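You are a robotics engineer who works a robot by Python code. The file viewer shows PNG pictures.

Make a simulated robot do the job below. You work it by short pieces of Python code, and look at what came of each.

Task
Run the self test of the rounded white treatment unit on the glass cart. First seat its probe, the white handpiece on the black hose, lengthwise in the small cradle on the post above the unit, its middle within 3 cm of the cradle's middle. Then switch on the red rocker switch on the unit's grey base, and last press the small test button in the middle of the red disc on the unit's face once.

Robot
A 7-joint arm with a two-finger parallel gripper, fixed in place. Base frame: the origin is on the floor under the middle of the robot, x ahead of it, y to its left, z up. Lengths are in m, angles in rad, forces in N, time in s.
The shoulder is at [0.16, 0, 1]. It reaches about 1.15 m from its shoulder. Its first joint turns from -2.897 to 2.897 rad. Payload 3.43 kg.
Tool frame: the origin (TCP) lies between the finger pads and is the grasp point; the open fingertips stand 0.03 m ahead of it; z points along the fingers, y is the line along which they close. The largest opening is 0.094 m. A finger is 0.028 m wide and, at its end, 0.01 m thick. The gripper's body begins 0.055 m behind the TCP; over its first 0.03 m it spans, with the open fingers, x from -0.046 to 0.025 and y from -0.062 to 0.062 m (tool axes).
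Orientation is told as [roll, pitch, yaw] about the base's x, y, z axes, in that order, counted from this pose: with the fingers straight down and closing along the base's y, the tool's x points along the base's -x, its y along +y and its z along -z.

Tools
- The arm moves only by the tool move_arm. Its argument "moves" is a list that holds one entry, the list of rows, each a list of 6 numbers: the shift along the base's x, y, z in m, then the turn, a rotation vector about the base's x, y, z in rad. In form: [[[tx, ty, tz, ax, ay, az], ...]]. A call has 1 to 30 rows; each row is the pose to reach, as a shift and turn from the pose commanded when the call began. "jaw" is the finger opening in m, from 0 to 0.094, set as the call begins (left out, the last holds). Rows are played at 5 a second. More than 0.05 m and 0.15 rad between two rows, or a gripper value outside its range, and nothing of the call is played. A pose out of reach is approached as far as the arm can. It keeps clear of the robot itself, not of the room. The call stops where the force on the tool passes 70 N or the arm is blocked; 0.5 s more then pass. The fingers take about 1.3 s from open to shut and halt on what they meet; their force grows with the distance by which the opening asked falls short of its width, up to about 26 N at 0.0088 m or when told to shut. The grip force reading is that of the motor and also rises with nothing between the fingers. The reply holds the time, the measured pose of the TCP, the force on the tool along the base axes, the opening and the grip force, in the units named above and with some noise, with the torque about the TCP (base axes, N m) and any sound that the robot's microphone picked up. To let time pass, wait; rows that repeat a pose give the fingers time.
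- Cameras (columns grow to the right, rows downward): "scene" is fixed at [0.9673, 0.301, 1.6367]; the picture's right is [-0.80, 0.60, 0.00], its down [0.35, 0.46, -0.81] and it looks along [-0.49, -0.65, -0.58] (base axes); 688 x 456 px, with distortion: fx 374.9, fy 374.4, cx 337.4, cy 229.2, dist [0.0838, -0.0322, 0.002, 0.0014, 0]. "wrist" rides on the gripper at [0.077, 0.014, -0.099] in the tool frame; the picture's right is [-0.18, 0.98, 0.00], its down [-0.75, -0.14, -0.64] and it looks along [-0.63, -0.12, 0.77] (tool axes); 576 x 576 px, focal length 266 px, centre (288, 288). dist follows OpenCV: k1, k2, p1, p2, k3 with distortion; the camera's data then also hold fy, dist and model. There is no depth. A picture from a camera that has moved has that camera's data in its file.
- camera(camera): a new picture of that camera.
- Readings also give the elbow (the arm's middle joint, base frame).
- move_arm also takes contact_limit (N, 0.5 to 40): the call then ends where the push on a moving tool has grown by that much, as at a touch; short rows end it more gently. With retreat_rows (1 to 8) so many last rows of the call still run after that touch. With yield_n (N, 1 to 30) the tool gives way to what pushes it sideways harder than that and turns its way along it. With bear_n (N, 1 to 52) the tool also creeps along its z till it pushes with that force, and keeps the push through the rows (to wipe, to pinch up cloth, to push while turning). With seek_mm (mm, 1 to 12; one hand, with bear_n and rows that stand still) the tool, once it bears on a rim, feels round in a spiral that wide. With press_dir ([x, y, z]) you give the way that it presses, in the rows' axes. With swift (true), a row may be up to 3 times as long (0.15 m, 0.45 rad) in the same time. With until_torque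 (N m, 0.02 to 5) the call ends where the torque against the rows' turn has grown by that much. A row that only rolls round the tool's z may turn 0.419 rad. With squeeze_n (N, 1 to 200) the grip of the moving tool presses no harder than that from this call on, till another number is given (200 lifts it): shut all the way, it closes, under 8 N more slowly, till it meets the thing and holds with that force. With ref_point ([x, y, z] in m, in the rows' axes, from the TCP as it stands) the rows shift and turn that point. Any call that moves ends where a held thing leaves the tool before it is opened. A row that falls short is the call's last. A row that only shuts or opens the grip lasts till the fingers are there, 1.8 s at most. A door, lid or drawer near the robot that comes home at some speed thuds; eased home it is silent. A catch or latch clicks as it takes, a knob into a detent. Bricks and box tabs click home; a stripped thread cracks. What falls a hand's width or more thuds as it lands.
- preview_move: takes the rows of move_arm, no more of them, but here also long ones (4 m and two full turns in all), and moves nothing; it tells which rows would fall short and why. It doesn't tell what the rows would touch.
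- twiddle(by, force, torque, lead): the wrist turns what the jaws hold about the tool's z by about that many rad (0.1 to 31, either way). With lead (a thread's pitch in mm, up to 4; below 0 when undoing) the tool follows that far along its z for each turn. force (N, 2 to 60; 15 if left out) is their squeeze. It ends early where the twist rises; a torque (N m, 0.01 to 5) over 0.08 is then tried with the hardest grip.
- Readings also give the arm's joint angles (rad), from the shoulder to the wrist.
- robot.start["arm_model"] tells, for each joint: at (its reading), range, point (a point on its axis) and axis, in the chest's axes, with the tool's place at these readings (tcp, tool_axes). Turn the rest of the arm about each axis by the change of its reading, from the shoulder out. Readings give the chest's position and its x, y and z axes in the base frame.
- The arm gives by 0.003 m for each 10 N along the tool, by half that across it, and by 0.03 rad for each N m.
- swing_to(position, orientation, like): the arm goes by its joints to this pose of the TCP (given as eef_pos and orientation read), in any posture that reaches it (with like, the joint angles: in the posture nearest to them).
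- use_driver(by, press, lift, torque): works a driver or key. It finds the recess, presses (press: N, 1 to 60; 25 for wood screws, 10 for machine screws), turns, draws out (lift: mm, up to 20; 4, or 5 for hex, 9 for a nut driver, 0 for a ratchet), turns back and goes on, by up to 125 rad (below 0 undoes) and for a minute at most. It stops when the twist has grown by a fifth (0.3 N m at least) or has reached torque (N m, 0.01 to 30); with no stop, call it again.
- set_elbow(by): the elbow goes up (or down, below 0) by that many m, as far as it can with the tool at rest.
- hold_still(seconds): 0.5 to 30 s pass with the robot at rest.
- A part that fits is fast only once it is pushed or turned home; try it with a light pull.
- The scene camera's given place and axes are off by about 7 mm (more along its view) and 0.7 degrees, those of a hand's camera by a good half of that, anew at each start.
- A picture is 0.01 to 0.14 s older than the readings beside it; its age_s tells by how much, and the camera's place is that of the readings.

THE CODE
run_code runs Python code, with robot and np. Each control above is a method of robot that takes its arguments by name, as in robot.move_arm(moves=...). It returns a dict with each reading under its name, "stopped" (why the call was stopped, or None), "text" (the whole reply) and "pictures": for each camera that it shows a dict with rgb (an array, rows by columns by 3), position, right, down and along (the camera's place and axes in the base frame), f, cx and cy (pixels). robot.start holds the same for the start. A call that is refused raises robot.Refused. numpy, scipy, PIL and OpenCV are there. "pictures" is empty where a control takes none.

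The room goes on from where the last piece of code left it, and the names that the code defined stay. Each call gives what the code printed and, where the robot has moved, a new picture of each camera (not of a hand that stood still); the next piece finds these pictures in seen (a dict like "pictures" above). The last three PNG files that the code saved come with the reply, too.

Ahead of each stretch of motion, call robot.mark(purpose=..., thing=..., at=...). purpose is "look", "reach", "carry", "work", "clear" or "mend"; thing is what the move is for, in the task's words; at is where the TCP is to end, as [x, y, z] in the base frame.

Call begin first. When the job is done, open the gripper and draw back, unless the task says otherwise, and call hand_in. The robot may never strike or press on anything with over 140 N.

Request:
begin()

```text
The code runs in /workdir/runs/start0.
time_s: 0.0
eef_pos: [0.1737, -0.475, 1.4308]
orientation: [0.001, -0.001, -0.002]
wrist_force: [0.1, 0.6, 0.1]
wrist_torque: [0.01, 0.01, -0.02]
opening: 0.094
finger_force: 0.1
joint angles: [1.525, 0.021, -0.021, 1.323, 0.0, 1.798, -1.546]
elbow: [0.1617, -0.0534, 1.4969]
chest position: [0.1606, -0.0008, 0.999]
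chest axes: [[1.0, 0.0, -0.0003], [0.0, 1.0, 0.0], [0.0003, 0.0, 1.0]]
at 0 s; pictures: scene, wrist
```

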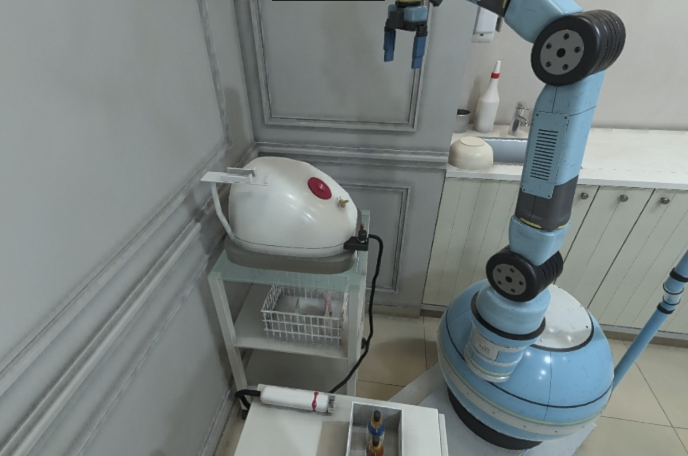

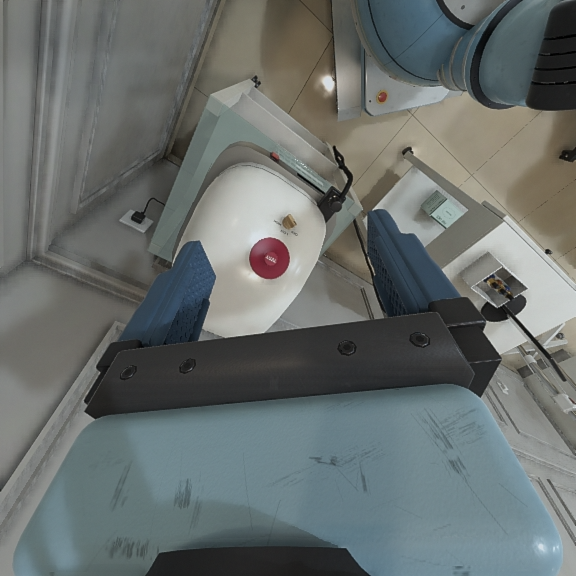

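```python
import numpy as np, cv2
from PIL import Image
np.set_printoptions(precision=4, suppress=True)
S=robot.start
print(S.keys())
for k,v in S.items():
    if k!='pictures': print(k,v)
for n,p in S['pictures'].items():
    print(n,{k:v for k,v in p.items() if k!='rgb'})
def crop(p,box,s,name):
    im=Image.fromarray(p['rgb'] if isinstance(p,dict) else p).crop(box)
    im=im.resize((int(im.width*s),int(im.height*s)),Image.BICUBIC); im.save(name)
sc=S['pictures']['scene']; w0=S['pictures']['wrist']
crop(sc,(180,130,400,300),5,'a.png')
crop(sc,(210,340,460,456),5,'b.png')
crop(w0,(150,110,390,350),4,'c.png')
```

```text
dict_keys(['stopped', 'text', 'time_s', 'eef_pos', 'orientation', 'wrist_force', 'wrist_torque', 'opening', 'finger_force', 'joint angles', 'elbow', 'chest position', 'chest axes', 'pictures', 'arm_model'])
stopped None
text time_s: 0.0
eef_pos: [0.1737, -0.475, 1.4308]
orientation: [0.001, -0.001, -0.002]
wrist_force: [0.1, 0.6, 0.1]
wrist_torque: [0.01, 0.01, -0.02]
opening: 0.094
finger_force: 0.1
joint angles: [1.525, 0.021, -0.021, 1.323, 0.0, 1.798, -1.546]
elbow: [0.1617, -0.0534, 1.4969]
chest position: [0.1606, -0.0008, 0.999]
chest axes: [[1.0, 0.0, -0.0003], [0.0, 1.0, 0.0], [0.0003, 0.0, 1.0]]
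time_s 0.0
eef_pos [0.1737, -0.475, 1.4308]
orientation [0.001, -0.001, -0.002]
wrist_force [0.1, 0.6, 0.1]
wrist_torque [0.01, 0.01, -0.02]
opening 0.094
finger_force 0.1
joint angles [1.525, 0.021, -0.021, 1.323, 0.0, 1.798, -1.546]
elbow [0.1617, -0.0534, 1.4969]
chest position [0.1606, -0.0008, 0.999]
chest axes [[1.0, 0.0, -0.0003], [0.0, 1.0, 0.0], [0.0003, 0.0, 1.0]]
arm_model {'at': [1.52542, 0.02182, -0.02059, 1.32261, 0.00035, 1.79717, -1.54601], 'range': [[-2.86234, 2.86234], [-1.46608, 2.05949], [-2.56563, 2.56563], [0.03491, 2.56563], [-2.86234, 2.86234], [-2.00713, 2.00713], [-3.00197, 3.00197]], 'point': [[-0.0002, 0.0, -0.1585], [-0.0003, 0.0, 0.0015], [-0.0002, -0.0032, 0.1509], [0.0011, -0.0536, 0.4987], [0.0043, -0.1817, 0.5722], [0.0116, -0.4744, 0.6396], [0.0116, -0.4744, 0.5696]], 'axis': [[0.0003, 0.0, -1.0], [0.999, 0.0454, 0.0003], [0.0007, -0.0217, 0.9998], [0.9997, 0.0248, -0.0002], [0.0242, -0.9742, 0.2245], [0.9997, 0.0249, 0.0002], [0.0002, 0.0, -1.0]], 'slides': [False, False, False, False, False, False, False], 'tcp': [0.0116, -0.4744, 0.4346], 'tool_axes': [[-1.0, 0.0, -0.0002], [0.0, 1.0, 0.0], [0.0002, 0.0, -1.0]]}
scene {'position': array([0.9673, 0.301 , 1.6367]), 'right': array([-0.7987,  0.6018,  0.    ]), 'down': array([ 0.3492,  0.4634, -0.8144]), 'along': array([-0.4901, -0.6504, -0.5803]), 'f': 374.9, 'cx': 337.4, 'cy': 229.2, 'fy': 374.4, 'dist': array([ 0.0838, -0.0322,  0.002 ,  0.0014,  0.    ]), 'model': 'radial', 'age_s': 0.031}
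wrist {'position': array([ 0.0947, -0.461 ,  1.531 ]), 'right': array([ 0.1843,  0.9829, -0.0002]), 'down': array([ 0.7533, -0.1411,  0.6423]), 'along': array([ 0.6313, -0.1185, -0.7664]), 'f': 266.5, 'cx': 288.0, 'cy': 288.0, 'age_s': 0.047}
at 0 s; pictures: a.png, b.png, c.png
```

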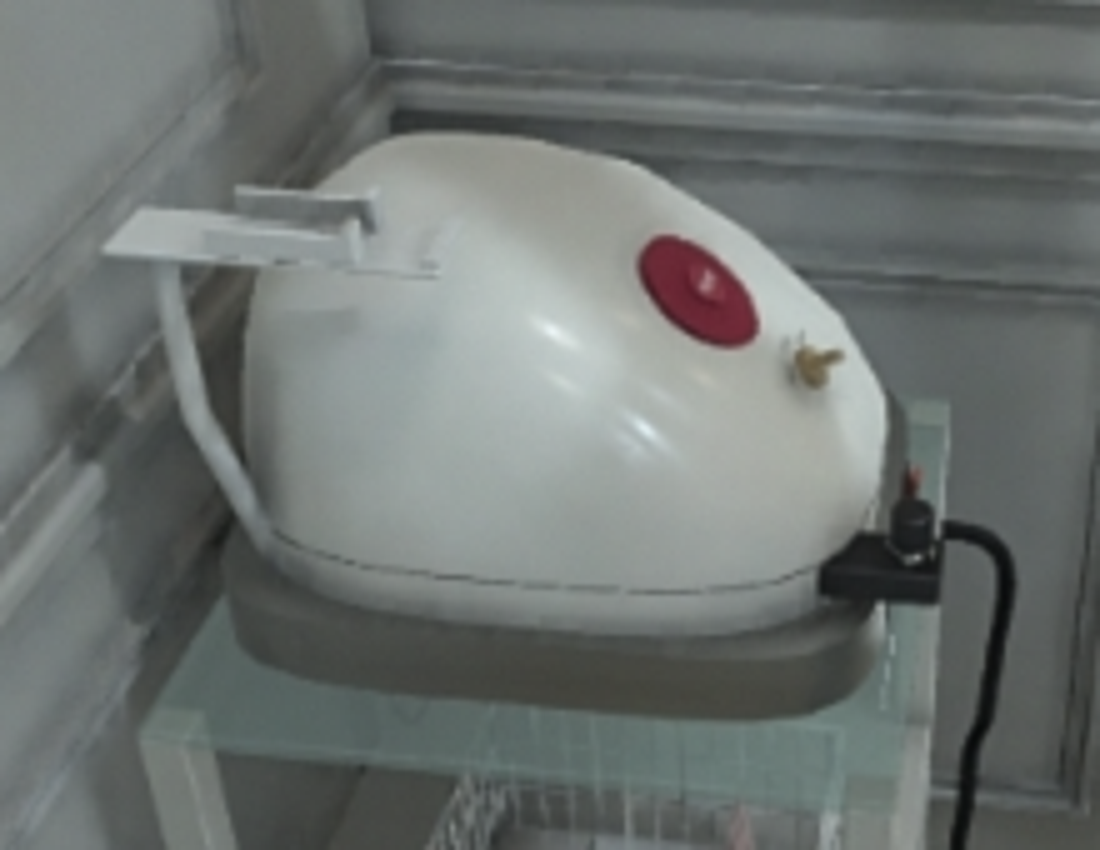

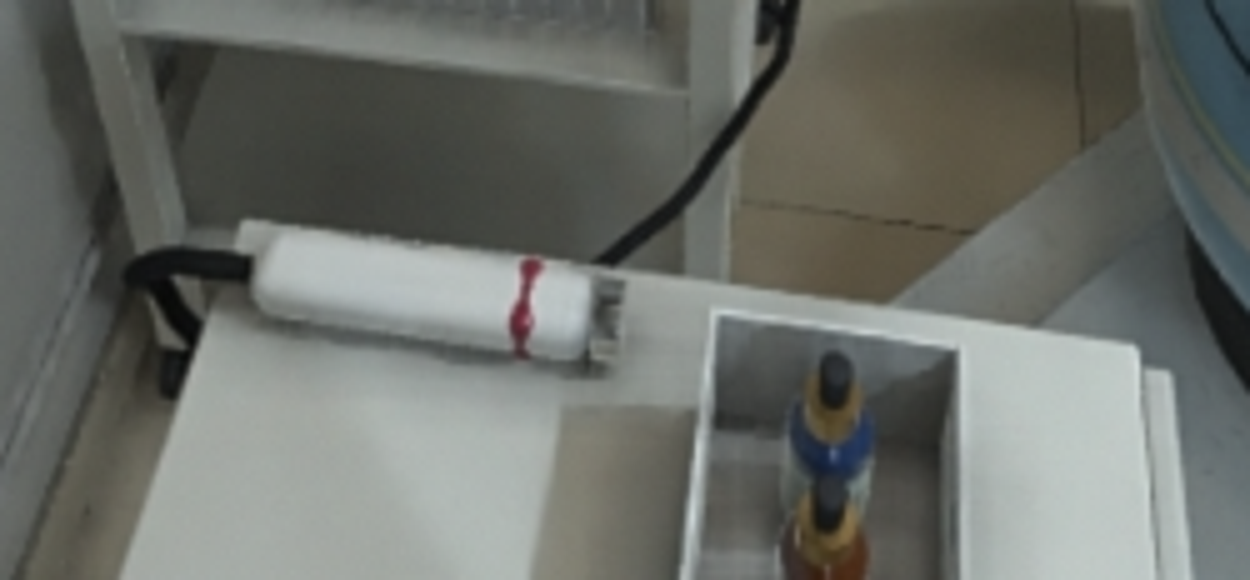

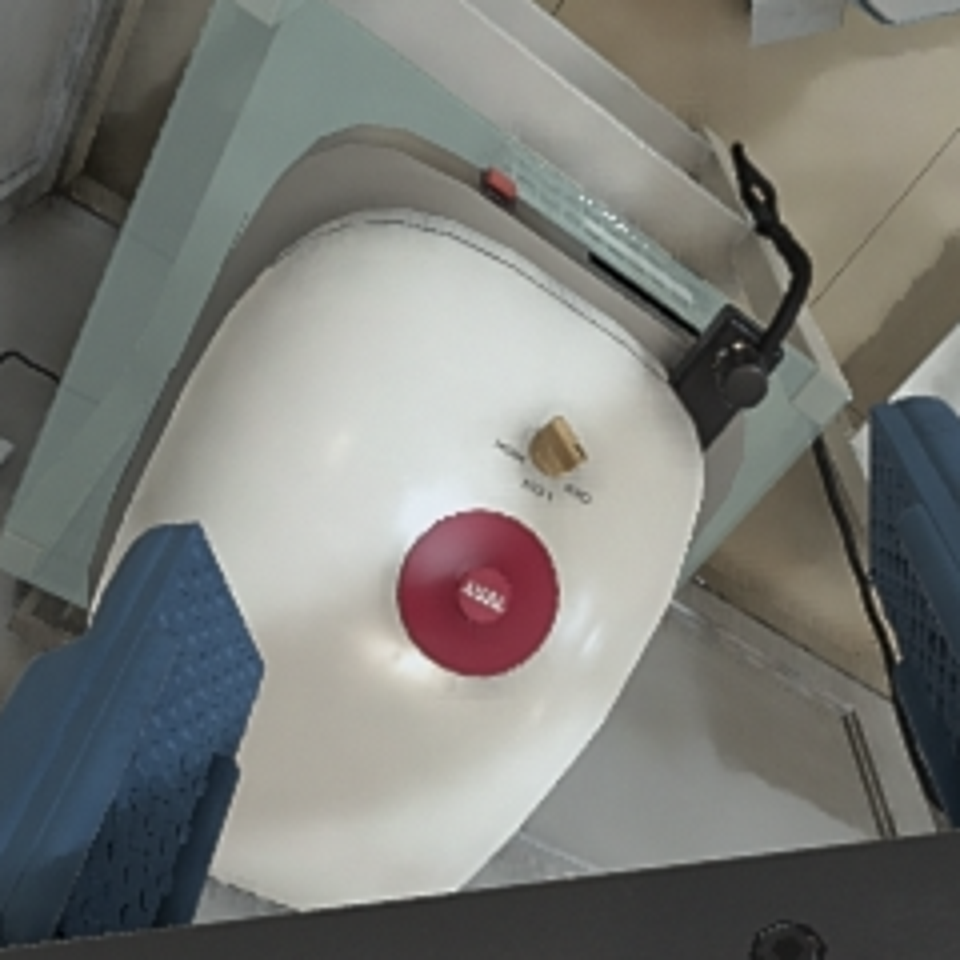

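```python
from scipy.spatial.transform import Rotation as Rot
def ray(p,uv):
    u,v=uv
    if 'dist' in p:
        K=np.array([[p['f'],0,p['cx']],[0,p.get('fy',p['f']),p['cy']],[0,0,1.]])
        x,y=cv2.undistortPoints(np.array([[[u,v]]],float),K,np.array(p['dist'],float))[0,0]
    else:
        x,y=(u-p['cx'])/p['f'],(v-p['cy'])/p['f']
    d=x*np.array(p['right'])+y*np.array(p['down'])+np.array(p['along'])
    return np.array(p['position'],float),d/np.linalg.norm(d)
def proj(p,X):
    X=np.atleast_2d(X)-p['position']
    c=np.stack([X@p['right'],X@p['down'],X@p['along']],1)
    K=np.array([[p['f'],0,p['cx']],[0,p.get('fy',p['f']),p['cy']],[0,0,1.]])
    uv,_=cv2.projectPoints(c,np.zeros(3),np.zeros(3),K,np.array(p.get('dist',np.zeros(5)),float))
    return uv[:,0].squeeze()
def tri(*obs):
    A=np.zeros((3,3));b=np.zeros(3);rs=[]
    for p,uv in obs:
        o,d=ray(p,uv);M=np.eye(3)-np.outer(d,d);A+=M;b+=M@o;rs.append((o,M))
    X=np.linalg.solve(A,b)
    return X,[round(float(np.linalg.norm(M@(X-o))),4) for o,M in rs]
def onz(p,uv,z):
    o,d=ray(p,uv);return o+d*(z-o[2])/d[2]
def cs(x,y): return (180+x/5-.5,130+y/5-.5)
def cw(x,y): return (150+x/4-.5,110+y/4-.5)
print('button',tri((sc,cs(706,281)),(w0,cw(485,596))))
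print('knob',tri((sc,cs(820,362)),(w0,cw(558,447))))
print('rocker',tri((sc,cs(912,480)),(w0,cw(500,185))))
print('black knob',tri((sc,cs(912,510)),(w0,cw(745,385))))
print('cart corner',tri((sc,cs(948,402)),(w0,(210,95))))
print('cart corner2',tri((sc,cs(930,725)),(w0,cw(848,398))))
def avg(cam,n=8):
    ps=[robot.camera(camera=cam)['pictures'][cam] for i in range(n)]
    p=dict(ps[-1]); p['rgb']=np.mean([q['rgb'].astype(float) for q in ps],0).round().astype(np.uint8); return p
sc=avg('scene'); w0=avg('wrist')
crop(w0,(400,180,576,420),5,'a.png')
crop(sc,(190,150,290,210),12,'b.png')
crop(sc,(180,200,470,456),4,'c.png')
```

```text
button (array([ 0.3896, -0.5525,  1.0699]), [0.0003, 0.0003])
knob (array([ 0.339 , -0.5036,  1.017 ]), [0.0019, 0.0019])
rocker (array([ 0.2431, -0.5188,  0.8764]), [0.0019, 0.0019])
black knob (array([ 0.3472, -0.4001,  0.9638]), [0.0019, 0.0019])
cart corner (array([ 0.1109, -0.6306,  0.8346]), [0.0028, 0.0028])
cart corner2 (array([ 0.4028, -0.322 ,  0.8764]), [0.0083, 0.0083])
at 0 s; pictures: a.png, b.png, c.png
```

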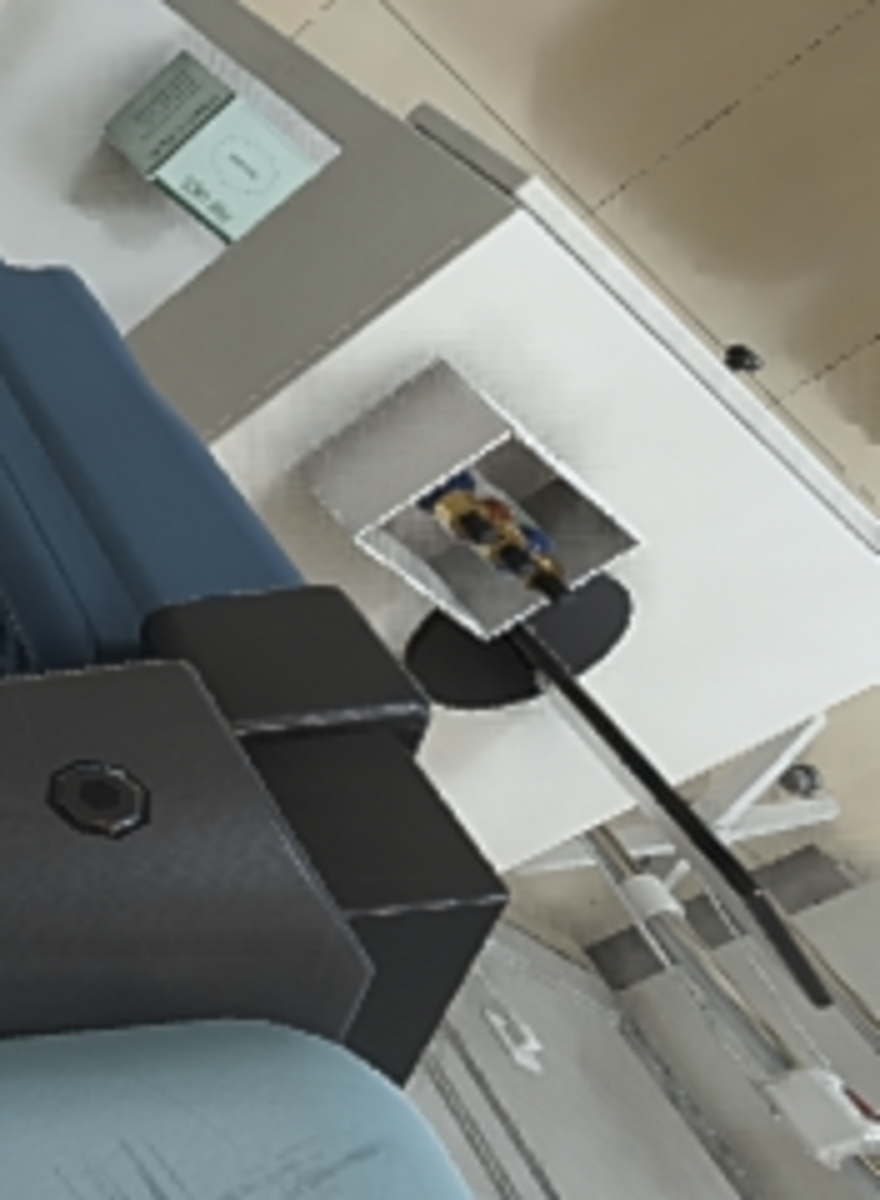

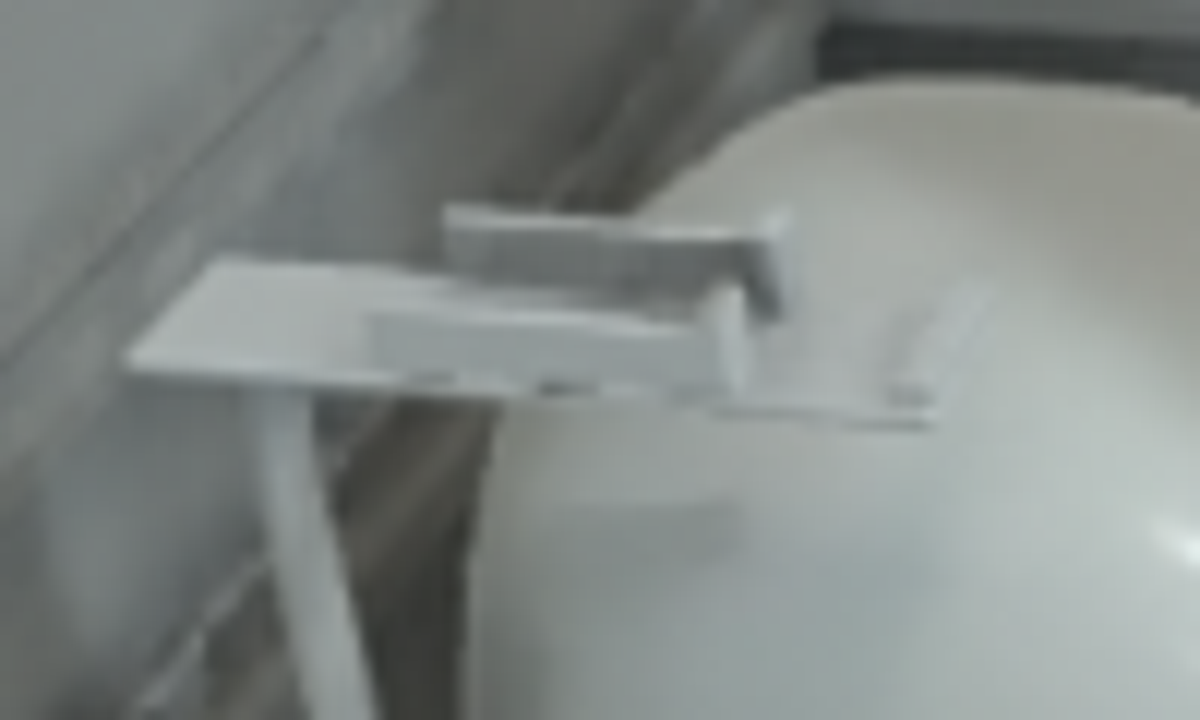

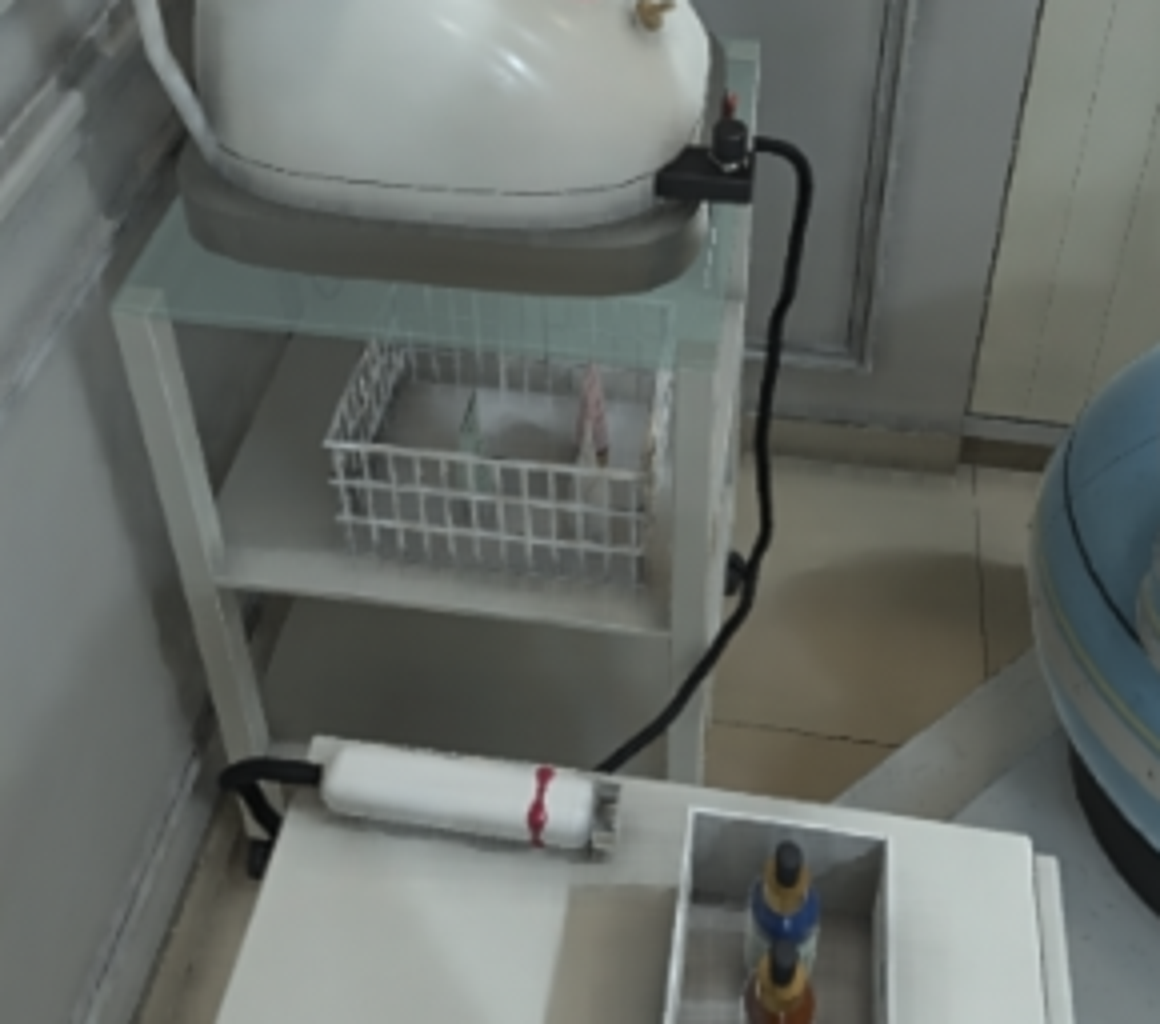

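```python
def cb(x,y): return (210+x/5-.5,340+y/5-.5)
def ca(x,y): return (400+x/5-.5,180+y/5-.5)
T,e=tri((sc,cb(1137,345)),(w0,ca(520,208)));print('table corner',T,e)
print('box1',tri((sc,cb(960,345)),(w0,ca(512,433))))
print('box2',tri((sc,cb(712,310)),(w0,ca(357,540))))
zt=T[2]
print('table far corner',onz(sc,cb(243,220),zt), onz(sc,cb(120,580),zt))
for n,q in dict(hose=(253,272),tip=(620,325),endwhite=(590,318),band=(525,305)).items(): print(n,onz(sc,cb(*q),zt+0.02))
print('stand base',onz(w0,ca(520,640),zt+0.01))
o,d=ray(w0,ca(825,1000)); B=onz(w0,ca(520,640),zt+0.01)
for t in np.arange(0.7,1.2,0.05): print(o+d*t)
def cc(x,y): return (190+x/12-.5,150+y/12-.5)
for z in (1.1,1.15,1.2,1.25):
    P=[onz(sc,cc(*q),z) for q in [(125,357),(218,258),(935,415),(995,315)]]
    print(z,*P, np.linalg.norm(P[0]-P[2]),np.linalg.norm(P[0]-P[1]))
print('cart near corners',onz(sc,cs(138,735),0.835),onz(sc,cs(895,780),0.835))
print('post foot',onz(sc,cs(270,545),0.92))
```

```text
table corner [0.5301 0.069  0.8444] [0.0038, 0.0038]
box1 (array([0.6272, 0.0504, 0.9202]), [0.0037, 0.0037])
box2 (array([ 0.6948, -0.0169,  0.9202]), [0.0022, 0.0022])
table far corner [ 0.8085 -0.2111  0.8444] [ 0.9145 -0.1046  0.8444]
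hose [ 0.8202 -0.1735  0.8644]
tip [ 0.7074 -0.0581  0.8644]
endwhite [ 0.7158 -0.0682  0.8644]
band [ 0.7347 -0.0896  0.8644]
stand base [0.8802 0.1652 0.8544]
[ 0.6056 -0.058   1.273 ]
[ 0.6421 -0.0292  1.2545]
[ 0.6786 -0.0004  1.2361]
[0.7151 0.0284 1.2177]
[0.7516 0.0571 1.1992]
[0.788  0.0859 1.1808]
[0.8245 0.1147 1.1624]
[0.861  0.1435 1.1439]
[0.8975 0.1723 1.1255]
[0.934  0.2011 1.1071]
1.1 [ 0.6876 -0.7557  1.1   ] [ 0.6485 -0.7947  1.1   ] [ 0.5407 -0.6093  1.1   ] [ 0.5029 -0.6474  1.1   ] 0.20738300481900343 0.05523012695251305
1.15 [ 0.7137 -0.6572  1.15  ] [ 0.6782 -0.6926  1.15  ] [ 0.5805 -0.5245  1.15  ] [ 0.5462 -0.559   1.15  ] 0.18806280686679522 0.0500847825373358
1.2 [ 0.7397 -0.5588  1.2   ] [ 0.7079 -0.5906  1.2   ] [ 0.6202 -0.4397  1.2   ] [ 0.5894 -0.4707  1.2   ] 0.16874260891458687 0.04493943812215847
1.25 [ 0.7658 -0.4604  1.25  ] [ 0.7376 -0.4885  1.25  ] [ 0.66   -0.3549  1.25  ] [ 0.6327 -0.3823  1.25  ] 0.1494224109623786 0.039794093706981226
cart near corners [ 0.7656 -0.6392  0.835 ] [ 0.4165 -0.3236  0.835 ]
post foot [ 0.6553 -0.66    0.92  ]
at 0 s; pictures: none, as the robot has not moved
```

```python
from scipy.interpolate import CubicSpline, PchipInterpolator
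R0=np.diag([-1.,1,-1])
def Rof(rpy): return Rot.from_euler('xyz',rpy).as_matrix()@R0
def rpy(R): return Rot.from_matrix(R@R0).as_euler('xyz')
st={'p':np.array(S['eef_pos']),'R':Rof(S['orientation']),'r':S}
def plan(wps,v=0.04,w=0.12,nmin=2):
    P=[st['p']]+[np.array(a,float) for a,_ in wps]
    Rs=[st['R']]
    for _,b in wps: Rs.append(Rs[-1] if b is None else b)
    Q=np.array([np.r_[p-P[0],Rot.from_matrix(R@Rs[0].T).as_rotvec()] for p,R in zip(P,Rs)])
    d=[max(np.linalg.norm(Q[i+1,:3]-Q[i,:3])/v,Rot.from_matrix(Rs[i+1]@Rs[i].T).magnitude()/w,1e-3) for i in range(len(Q)-1)]
    s=np.r_[0,np.cumsum(d)]
    f=PchipInterpolator(s,Q)
    n=max(nmin,int(np.ceil(s[-1]))+1)
    wts=np.ones(n)
    if n>2: wts[0]=wts[-1]=0.5
    return f(np.cumsum(wts)/wts.sum()*s[-1]),P[-1],Rs[-1]
def show(r):
    print({k:r.get(k) for k in ('stopped','time_s','eef_pos','orientation','wrist_force','wrist_torque','opening','finger_force','joint angles','elbow')})
    for l in r['text'].split('\n'):
        if l.split(':')[0] not in ('time_s','eef_pos','orientation','wrist_force','wrist_torque','opening','finger_force','joint angles','elbow','chest position','chest axes'): print('  >',l)
def go(wps,v=0.04,w=0.12,hold=0,nmin=2,**kw):
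    rows,p,R=plan(wps,v,w,nmin)
    rows=np.vstack([rows]+[rows[-1:]]*hold)
    r=robot.move_arm(moves=[rows.tolist()],**kw)
    if r['stopped']: st['p']=np.array(r['eef_pos']); st['R']=Rof(r['orientation'])
    else: st['p']=p; st['R']=R
    st['r']=r; show(r); return r
def prev(wps,v=0.04,w=0.12):
    rows,p,R=plan(wps,v,w); print(len(rows),robot.preview_move(moves=[rows.tolist()])['text'])
Rg=Rof([0,0,-np.pi/4])
prev([([0.52,-0.46,1.34],Rg),([0.74,-0.16,1.12],Rg),([0.78,-0.13,0.88],Rg)])
robot.mark(purpose='reach',thing='probe',at=[0.78,-0.13,0.88])
r=go([([0.52,-0.46,1.34],Rg)])
```

```text
27 every row is in reach
{'stopped': None, 'time_s': 3.2, 'eef_pos': [0.517, -0.4605, 1.3424], 'orientation': [-0.004, 0.002, -0.785], 'wrist_force': [0.6, 0.3, 0.4], 'wrist_torque': [-0.02, 0.0, -0.02], 'opening': 0.094, 'finger_force': 0.1, 'joint angles': [1.101, 0.213, 0.246, 1.3, -0.054, 1.637, -0.082], 'elbow': [0.2366, -0.1243, 1.4793]}
  > joints allow a turn about the tool's z of: [3.142, -2.967]
at 3 s; pictures: scene, wrist
```

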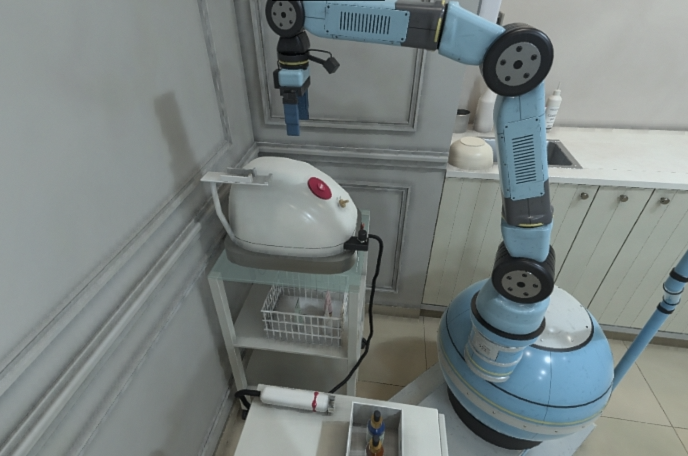

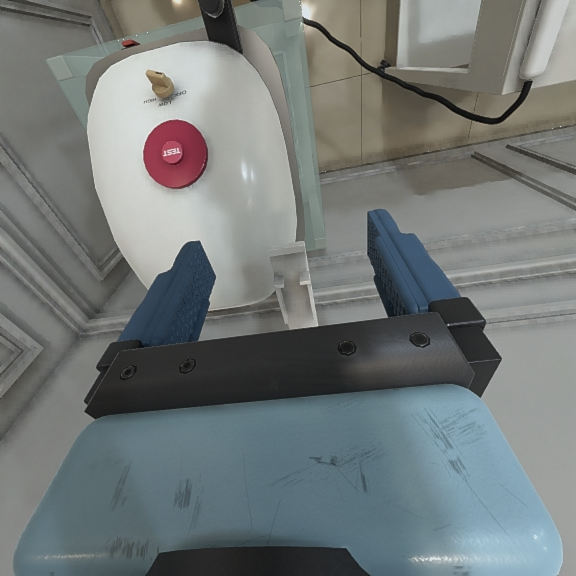

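```python
w1=avg('wrist',10); sc1=avg('scene',10)
def crop(p,box,s,name,enh=False,pts=None):
    a=(p['rgb'] if isinstance(p,dict) else p)[box[1]:box[3],box[0]:box[2]].astype(np.float32)
    a=cv2.resize(a,None,fx=s,fy=s,interpolation=cv2.INTER_CUBIC)
    if enh:
        lo,hi=np.percentile(a,[1,99.7]) if enh is True else enh; a=(a-lo)/(hi-lo)*255
    a=np.ascontiguousarray(np.clip(a,0,255).astype(np.uint8))
    if pts is not None:
        for L in pts:
            uv=(np.atleast_2d(proj(p,np.array(L)))-box[:2]+.5)*s
            if len(uv)==1: cv2.circle(a,tuple(int(x) for x in uv[0]),3,(0,255,0),-1)
            else: cv2.polylines(a,[uv.astype(np.int32)],False,(0,255,0),1)
    Image.fromarray(a).save(name)
    return lambda x,y:(p,(box[0]+x/s-.5,box[1]+y/s-.5))
A=crop(w1,(250,230,340,340),10,'a.png',True)
B=crop(sc1,(190,150,290,210),12,'b.png',True)
C=crop(w1,(470,0,576,130),8,'c.png')
print({k:v for k,v in w1.items() if k!='rgb'})
print(robot.camera(camera='wrist')['text'])
```

```text
{'position': array([ 0.473 , -0.3962,  1.4422]), 'right': array([ 0.8239,  0.5668, -0.0028]), 'down': array([ 0.437 , -0.6321,  0.6398]), 'along': array([ 0.3608, -0.5283, -0.7686]), 'f': 266.5, 'cx': 288.0, 'cy': 288.0, 'age_s': 0.018}
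taken
at 3 s; pictures: a.png, b.png, c.png
```

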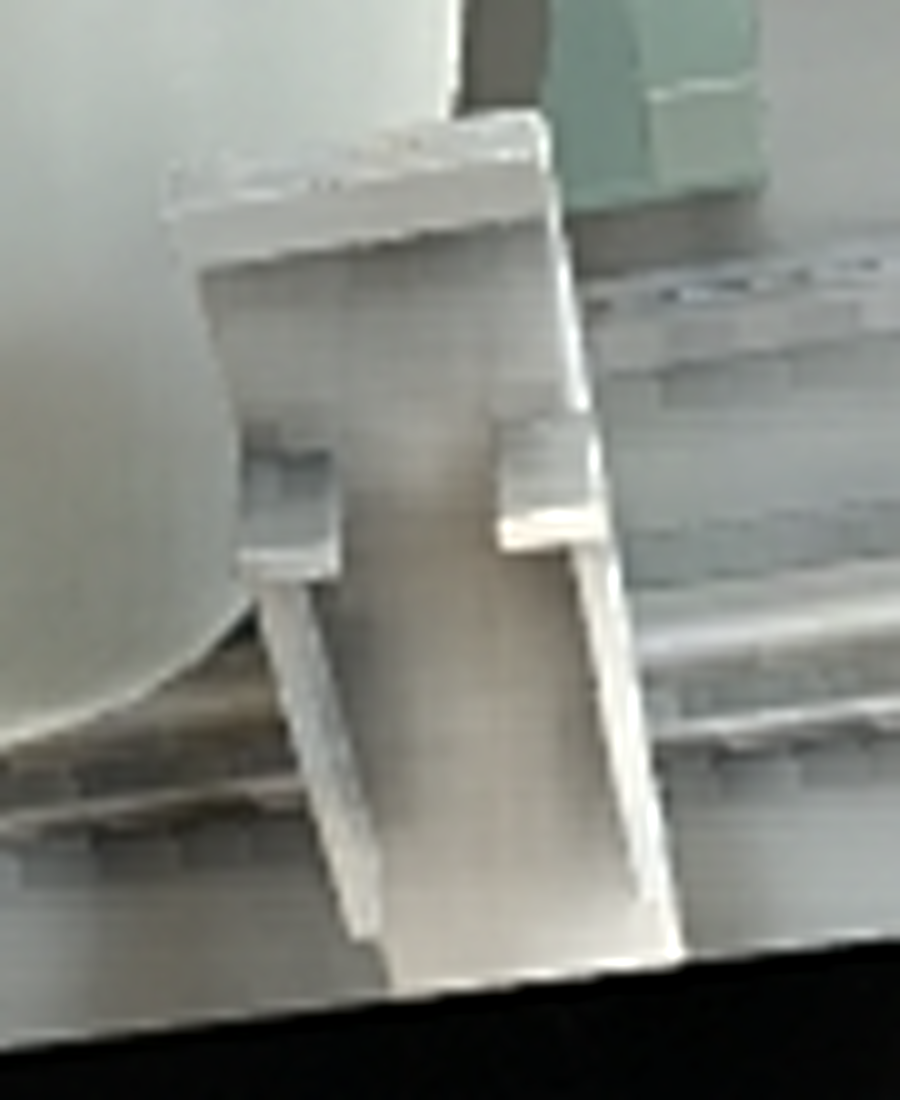

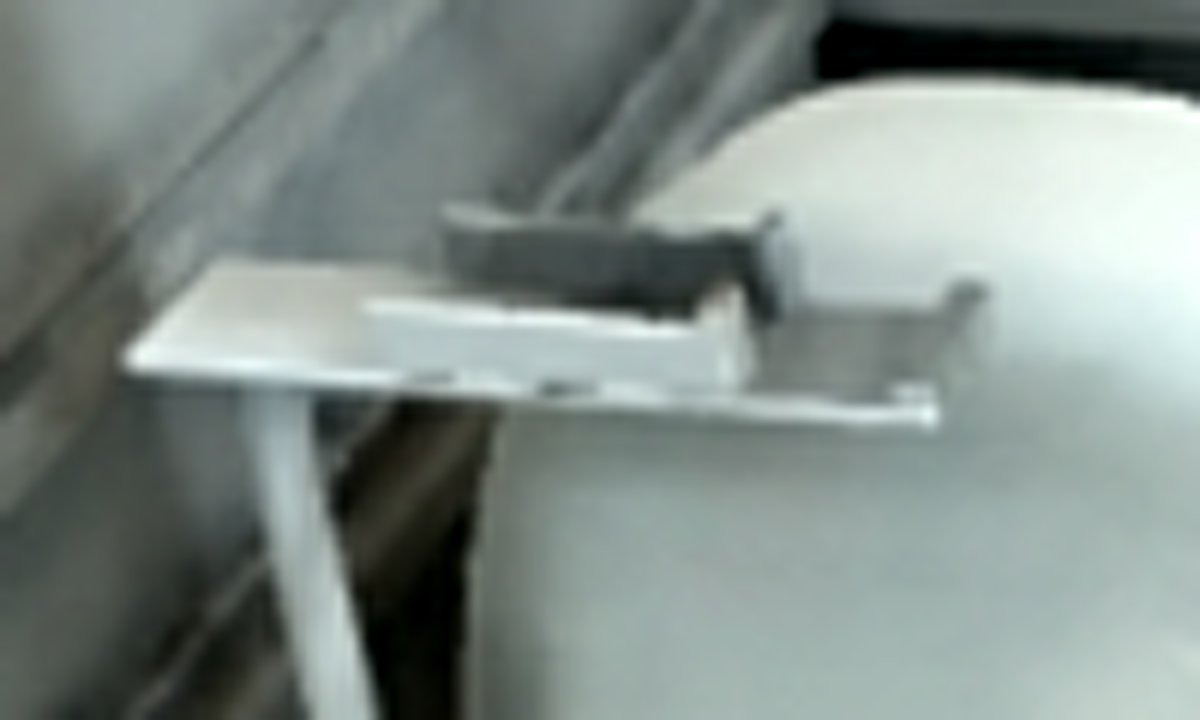

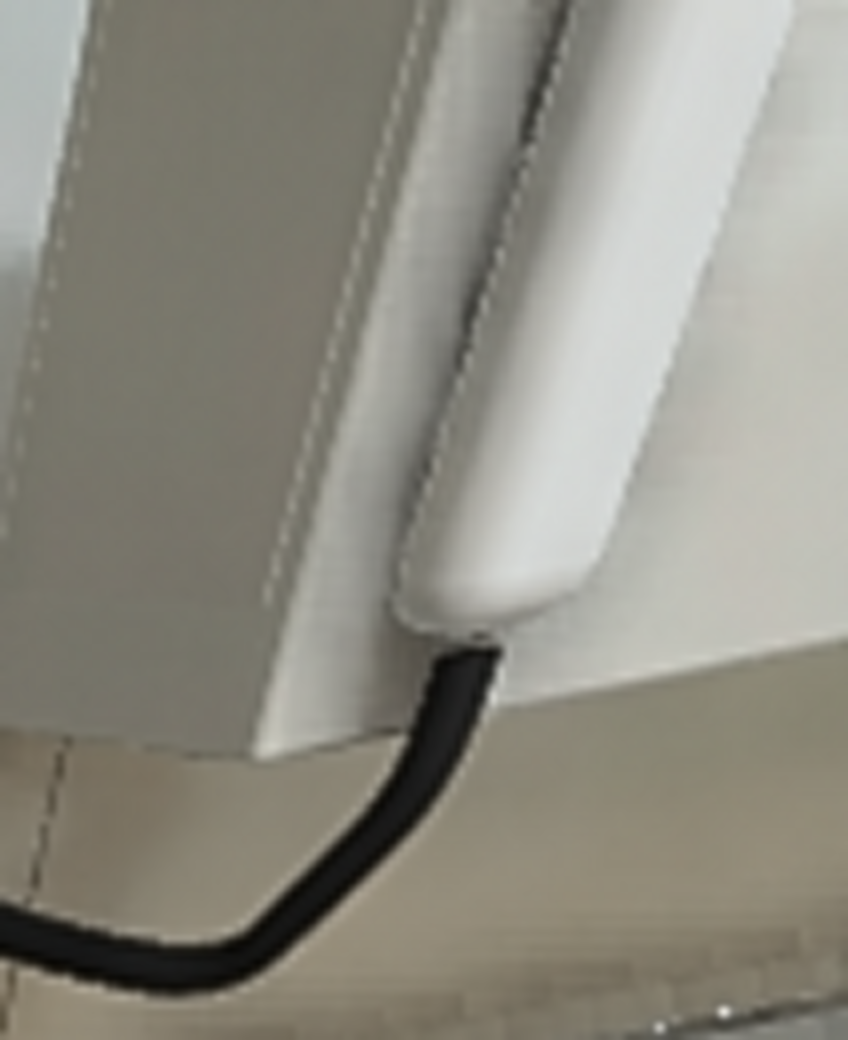

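```python
for i in range(4):
    q=robot.camera(camera='wrist'); print(q.keys(),q['pictures']['wrist']['position'],q['pictures']['wrist']['along'])
U=np.array([1,-1,0])/2**.5; V=np.array([1,1,0])/2**.5; Z=np.array([0,0,1.])
M=np.array([U,V,Z])
def t(n,*o):
    X,e=tri(*o); print(n,X,'uvz',M@X,e); return X
t('lip top near',A(545,160),B(925,390))
t('lip top far',A(165,215),B(985,285))
t('tab near inner top',A(500,530),B(735,285))
t('tab near outer top',A(605,520),B(712,318))
t('tab far outer top',A(240,565),B(778,210))
t('tab far inner top',A(340,560),B(755,240))
t('wall far rear top',A(362,935),B(448,207))
t('wall near rear top',A(655,895),B(368,305))
t('table corner',C(257,757),(sc,cb(243,220)))
t('hose at probe',C(470,645),(sc,cb(253,268)))
t('button',(w1,(171.5,152)),(w0,cw(485,596)))
t('button',(w1,(171.5,152)),(w0,cw(485,596)),(sc,cs(706,281)))
```

```text
dict_keys(['stopped', 'text', 'taken', 'pictures']) [ 0.473  -0.3962  1.4422] [ 0.3608 -0.5283 -0.7686]
dict_keys(['stopped', 'text', 'taken', 'pictures']) [ 0.473  -0.3962  1.4422] [ 0.3608 -0.5283 -0.7686]
dict_keys(['stopped', 'text', 'taken', 'pictures']) [ 0.473  -0.3962  1.4422] [ 0.3608 -0.5283 -0.7686]
dict_keys(['stopped', 'text', 'taken', 'pictures']) [ 0.473  -0.3962  1.4422] [ 0.3608 -0.5283 -0.7686]
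lip top near [ 0.5833 -0.5238  1.1581] uvz [0.7828 0.0421 1.1581] [0.001, 0.001]
lip top far [ 0.5493 -0.5565  1.1598] uvz [ 0.7819 -0.0051  1.1598] [0.0003, 0.0003]
tab near inner top [ 0.6059 -0.5646  1.1736] uvz [0.8277 0.0292 1.1736] [0.0002, 0.0002]
tab near outer top [ 0.6163 -0.5559  1.1725] uvz [0.8289 0.0427 1.1725] [0.0005, 0.0005]
tab far outer top [ 0.5819 -0.5889  1.1748] uvz [ 0.8279 -0.0049  1.1748] [0.0009, 0.0009]
tab far inner top [ 0.5922 -0.581   1.1737] uvz [0.8296 0.0079 1.1737] [0.0004, 0.0004]
wall far rear top [ 0.638  -0.6433  1.1697] uvz [ 0.9061 -0.0038  1.1697] [0.0016, 0.0016]
wall near rear top [ 0.6706 -0.6135  1.167 ] uvz [0.9079 0.0404 1.167 ] [0.0014, 0.0014]
table corner [ 0.8101 -0.2099  0.8477] uvz [0.7213 0.4244 0.8477] [0.0013, 0.0013]
hose at probe [ 0.82   -0.178   0.8619] uvz [0.7057 0.454  0.8619] [0.0016, 0.0016]
button [ 0.3955 -0.5544  1.0609] uvz [ 0.6717 -0.1123  1.0609] [0.0001, 0.0001]
button [ 0.3927 -0.552   1.0685] uvz [ 0.668  -0.1127  1.0685] [0.0043, 0.002, 0.0033]
at 3 s; pictures: none, as the robot has not moved
```

```python
def W(u,v,z): return M.T@np.array([u,v,z],float)
robot.mark(purpose='reach',thing='probe',at=W(0.665,0.456,0.88).tolist())
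r=go([(W(0.64,0.32,1.2),Rg),(W(0.63,0.44,1.01),Rg)])
w2=avg('wrist',8); sc2=avg('scene',8)
A=crop(w2,(170,0,430,300),4,'a.png')
```

```text
{'stopped': None, 'time_s': 6.7, 'eef_pos': [0.7547, -0.1343, 1.0125], 'orientation': [-0.006, 0.004, -0.785], 'wrist_force': [0.0, -0.3, 0.1], 'wrist_torque': [0.01, -0.02, 0.02], 'opening': 0.094, 'finger_force': 0.0, 'joint angles': [0.572, 0.417, 0.449, 1.817, -0.218, 0.96, 0.754], 'elbow': [0.3708, -0.1131, 1.4402]}
  > joints allow a turn about the tool's z of: [3.316, -4.538]
at 7 s; pictures: scene, wrist, a.png
```

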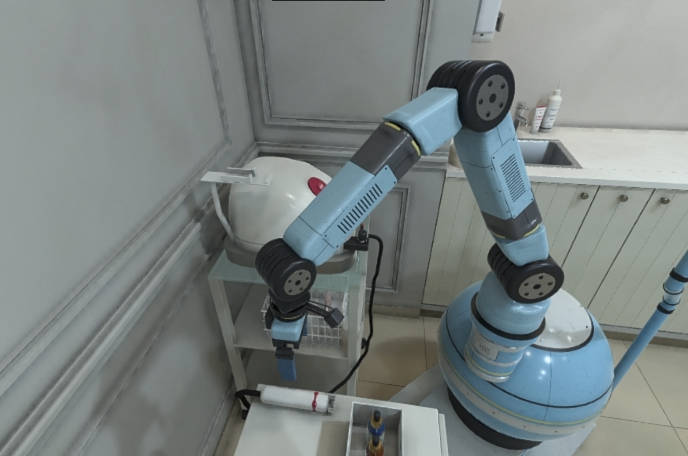

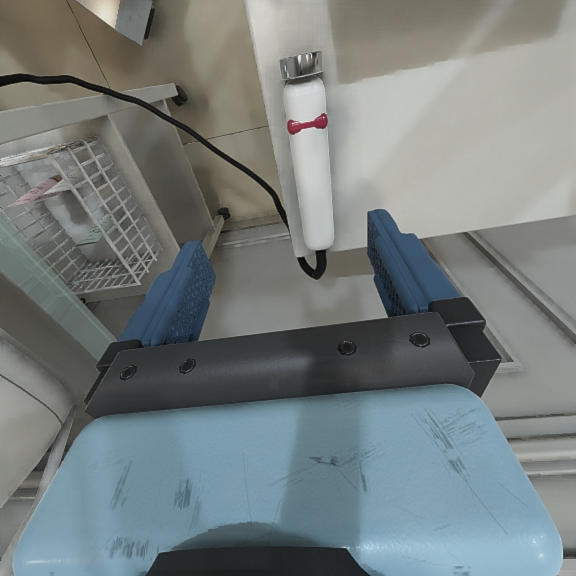

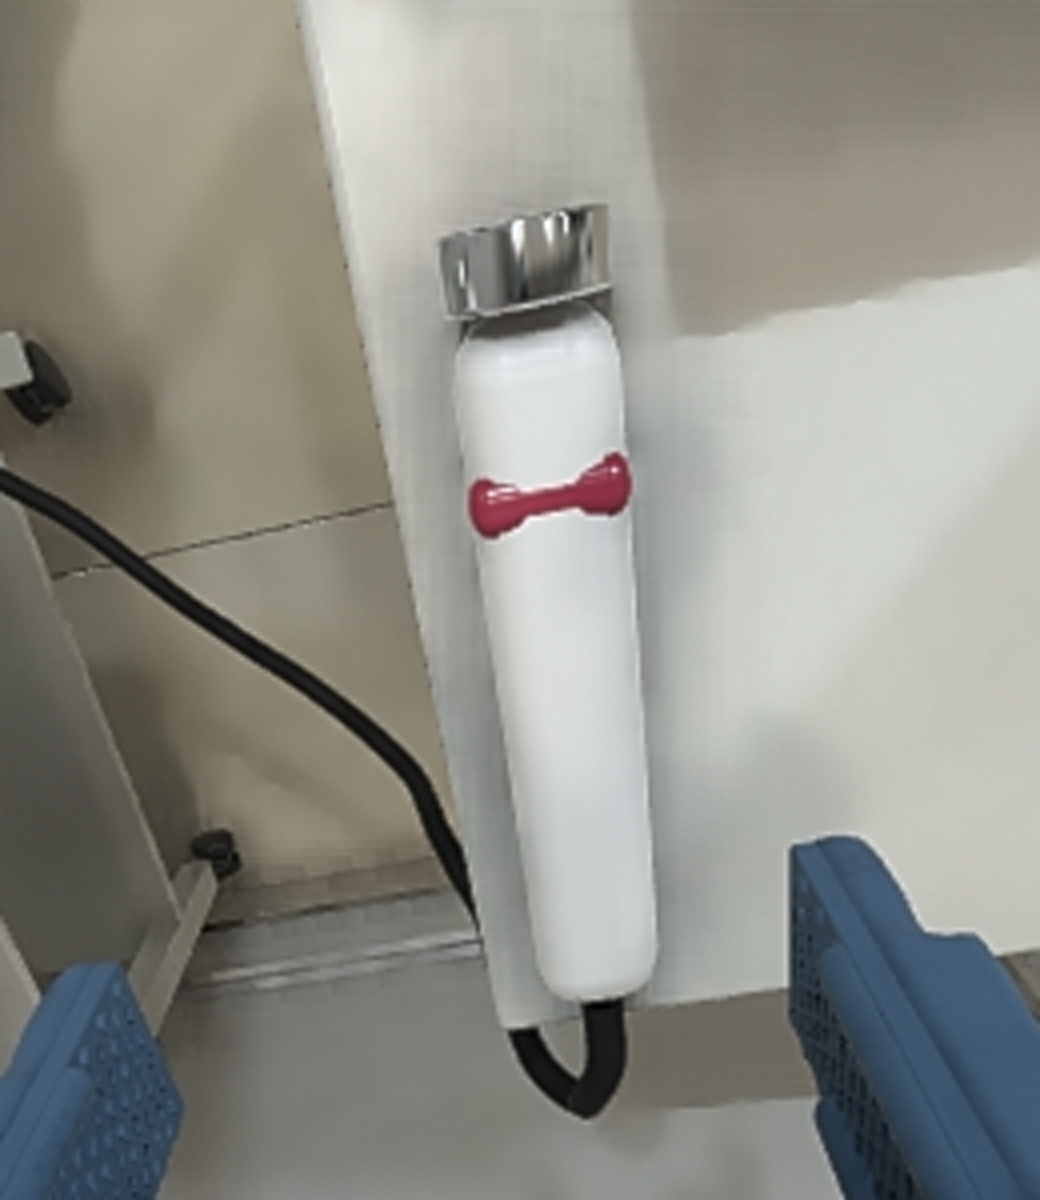

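```python
B=crop(sc,(230,375,345,425),11,'b.png',True)
t('table corner',A(500,1028),C(257,757),(sc,cb(243,220)))
t('table corner w',A(500,1028),C(257,757))
t('table corner s',A(500,1028),(sc,cb(243,220)))
t('band near',A(610,482),(sc,cb(523,322)))
t('band far',A(490,507),(sc,cb(531,266)))
for z in (0.862,0.87,0.877):
  print(z)
  for n,q in dict(headL=(438,240),headR=(607,205),headL2=(446,320),headR2=(611,290),bodyL=(456,375),bodyR=(622,360),midL=(503,700),midR=(642,690),rearL=(536,955),rearR=(657,945),end=(598,1000),bandL=(470,507),bandR=(632,480)).items():
    print('  ',n,M@onz(*A(*q),z))
```

```text
table corner [ 0.8111 -0.209   0.8474] uvz [0.7213 0.4257 0.8474] [0.002, 0.0015, 0.0019]
table corner w [ 0.8137 -0.2094  0.8438] uvz [0.7235 0.4273 0.8438] [0.0002, 0.0002]
table corner s [ 0.8103 -0.2048  0.8534] uvz [0.7178 0.4281 0.8534] [0.0003, 0.0003]
band near [ 0.7452 -0.0798  0.8773] uvz [0.5834 0.4705 0.8773] [0.003, 0.003]
band far [ 0.7294 -0.096   0.8804] uvz [0.5836 0.4479 0.8804] [0.0024, 0.0024]
0.862
   headL [0.5468 0.4454 0.862 ]
   headR [0.5475 0.4753 0.862 ]
   headL2 [0.558  0.4446 0.862 ]
   headR2 [0.5592 0.4748 0.862 ]
   bodyL [0.5664 0.4448 0.862 ]
   bodyR [0.5697 0.4759 0.862 ]
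   midL [0.6261 0.444  0.862 ]
   midR [0.6295 0.4748 0.862 ]
   rearL [0.6912 0.4421 0.862 ]
   rearR [0.6938 0.4736 0.862 ]
   end [0.7077 0.4567 0.862 ]
   bandL [0.588  0.4435 0.862 ]
   bandR [0.5892 0.4761 0.862 ]
0.87
   headL [0.5469 0.4456 0.87  ]
   headR [0.5477 0.4745 0.87  ]
   headL2 [0.5578 0.4448 0.87  ]
   headR2 [0.5589 0.4741 0.87  ]
   bodyL [0.5659 0.4451 0.87  ]
   bodyR [0.5691 0.4751 0.87  ]
   midL [0.6237 0.4443 0.87  ]
   midR [0.627  0.4741 0.87  ]
   rearL [0.6867 0.4424 0.87  ]
   rearR [0.6893 0.4729 0.87  ]
   end [0.7027 0.4565 0.87  ]
   bandL [0.5868 0.4438 0.87  ]
   bandR [0.588  0.4753 0.87  ]
0.877
   headL [0.5471 0.4458 0.877 ]
   headR [0.5478 0.4739 0.877 ]
   headL2 [0.5576 0.445  0.877 ]
   headR2 [0.5587 0.4735 0.877 ]
   bodyL [0.5655 0.4453 0.877 ]
   bodyR [0.5686 0.4744 0.877 ]
   midL [0.6216 0.4445 0.877 ]
   midR [0.6248 0.4735 0.877 ]
   rearL [0.6827 0.4427 0.877 ]
   rearR [0.6852 0.4723 0.877 ]
   end [0.6983 0.4564 0.877 ]
   bandL [0.5858 0.4441 0.877 ]
   bandR [0.5869 0.4746 0.877 ]
at 7 s; pictures: b.png
```

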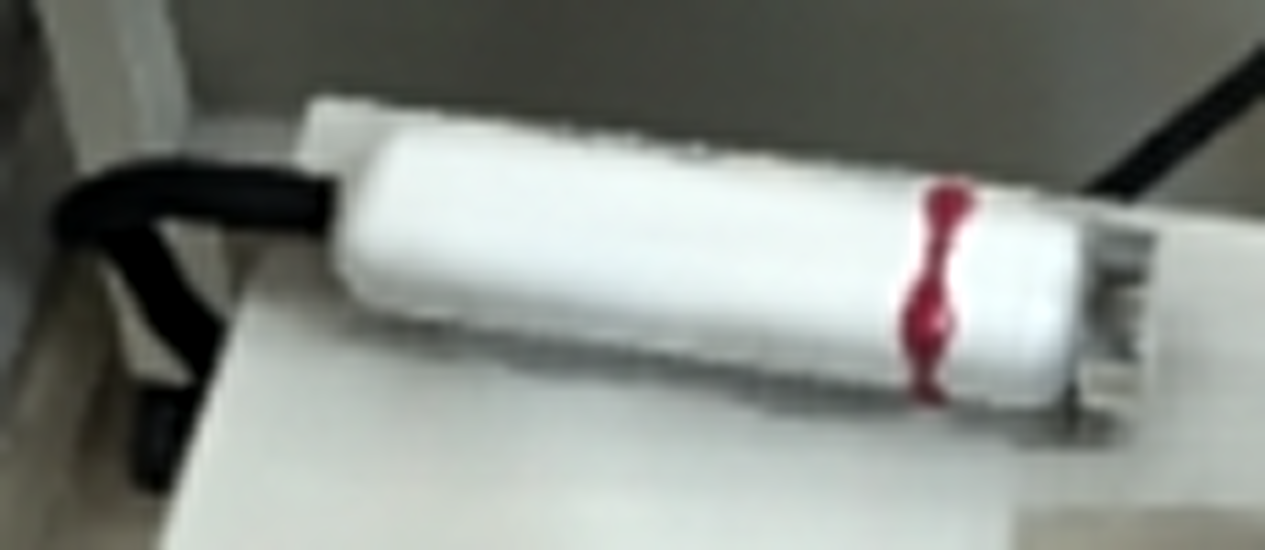

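```python
for q in [(322,171),(420,152),(500,138),(574,124)]: print('floor/wall',M@onz(w1,q,0))
for q in [(215,455),(233,405)]: print('floor/wall scene',M@onz(sc,q,0))
A=crop(w1,(290,90,576,330),4,'a.png')
B=crop(sc1,(250,0,360,145),7,'b.png')
C=crop(sc,(100,0,330,300),4,'c.png',True)
def Ry(deg): return Rof([0,0,np.radians(deg)])
def pv(L):
    rows=[list(np.array(p)-st['p'])+list(rv) for p,rv in L]
    print(robot.preview_move(moves=[rows])['text'])
for sg in (-1,1):
    pv([(W(0.612,0.459,0.875),[0,0,0]),(W(0.62,0.44,1.05),[0,0,0]),(W(0.7,0.3,1.2),[0,0,sg*1.05]),(W(0.8,0.2,1.25),[0,0,sg*2.1]),(W(0.925,0.018,1.25),[0,0,sg*3.12]),(W(0.925,0.018,1.18),[0,0,sg*3.12])])
pv([(W(0.62,0.45,0.99),[0,0,1.05]),(W(0.62,0.45,0.97),[0,0,2.1]),(W(0.612,0.459,0.94),[0,0,3.12]),(W(0.612,0.459,0.875),[0,0,3.12])])
```

```text
floor/wall [1.0542 0.1471 0.    ]
floor/wall [1.0525 0.6318 0.    ]
floor/wall [1.0582 0.9999 0.    ]
floor/wall [1.0584 1.3189 0.    ]
floor/wall scene [1.0605 0.2346 0.    ]
floor/wall scene [1.0656 0.0305 0.    ]
every row is in reach
every row is in reach
every row is in reach
at 7 s; pictures: scene, wrist, a.png, b.png, c.png
```

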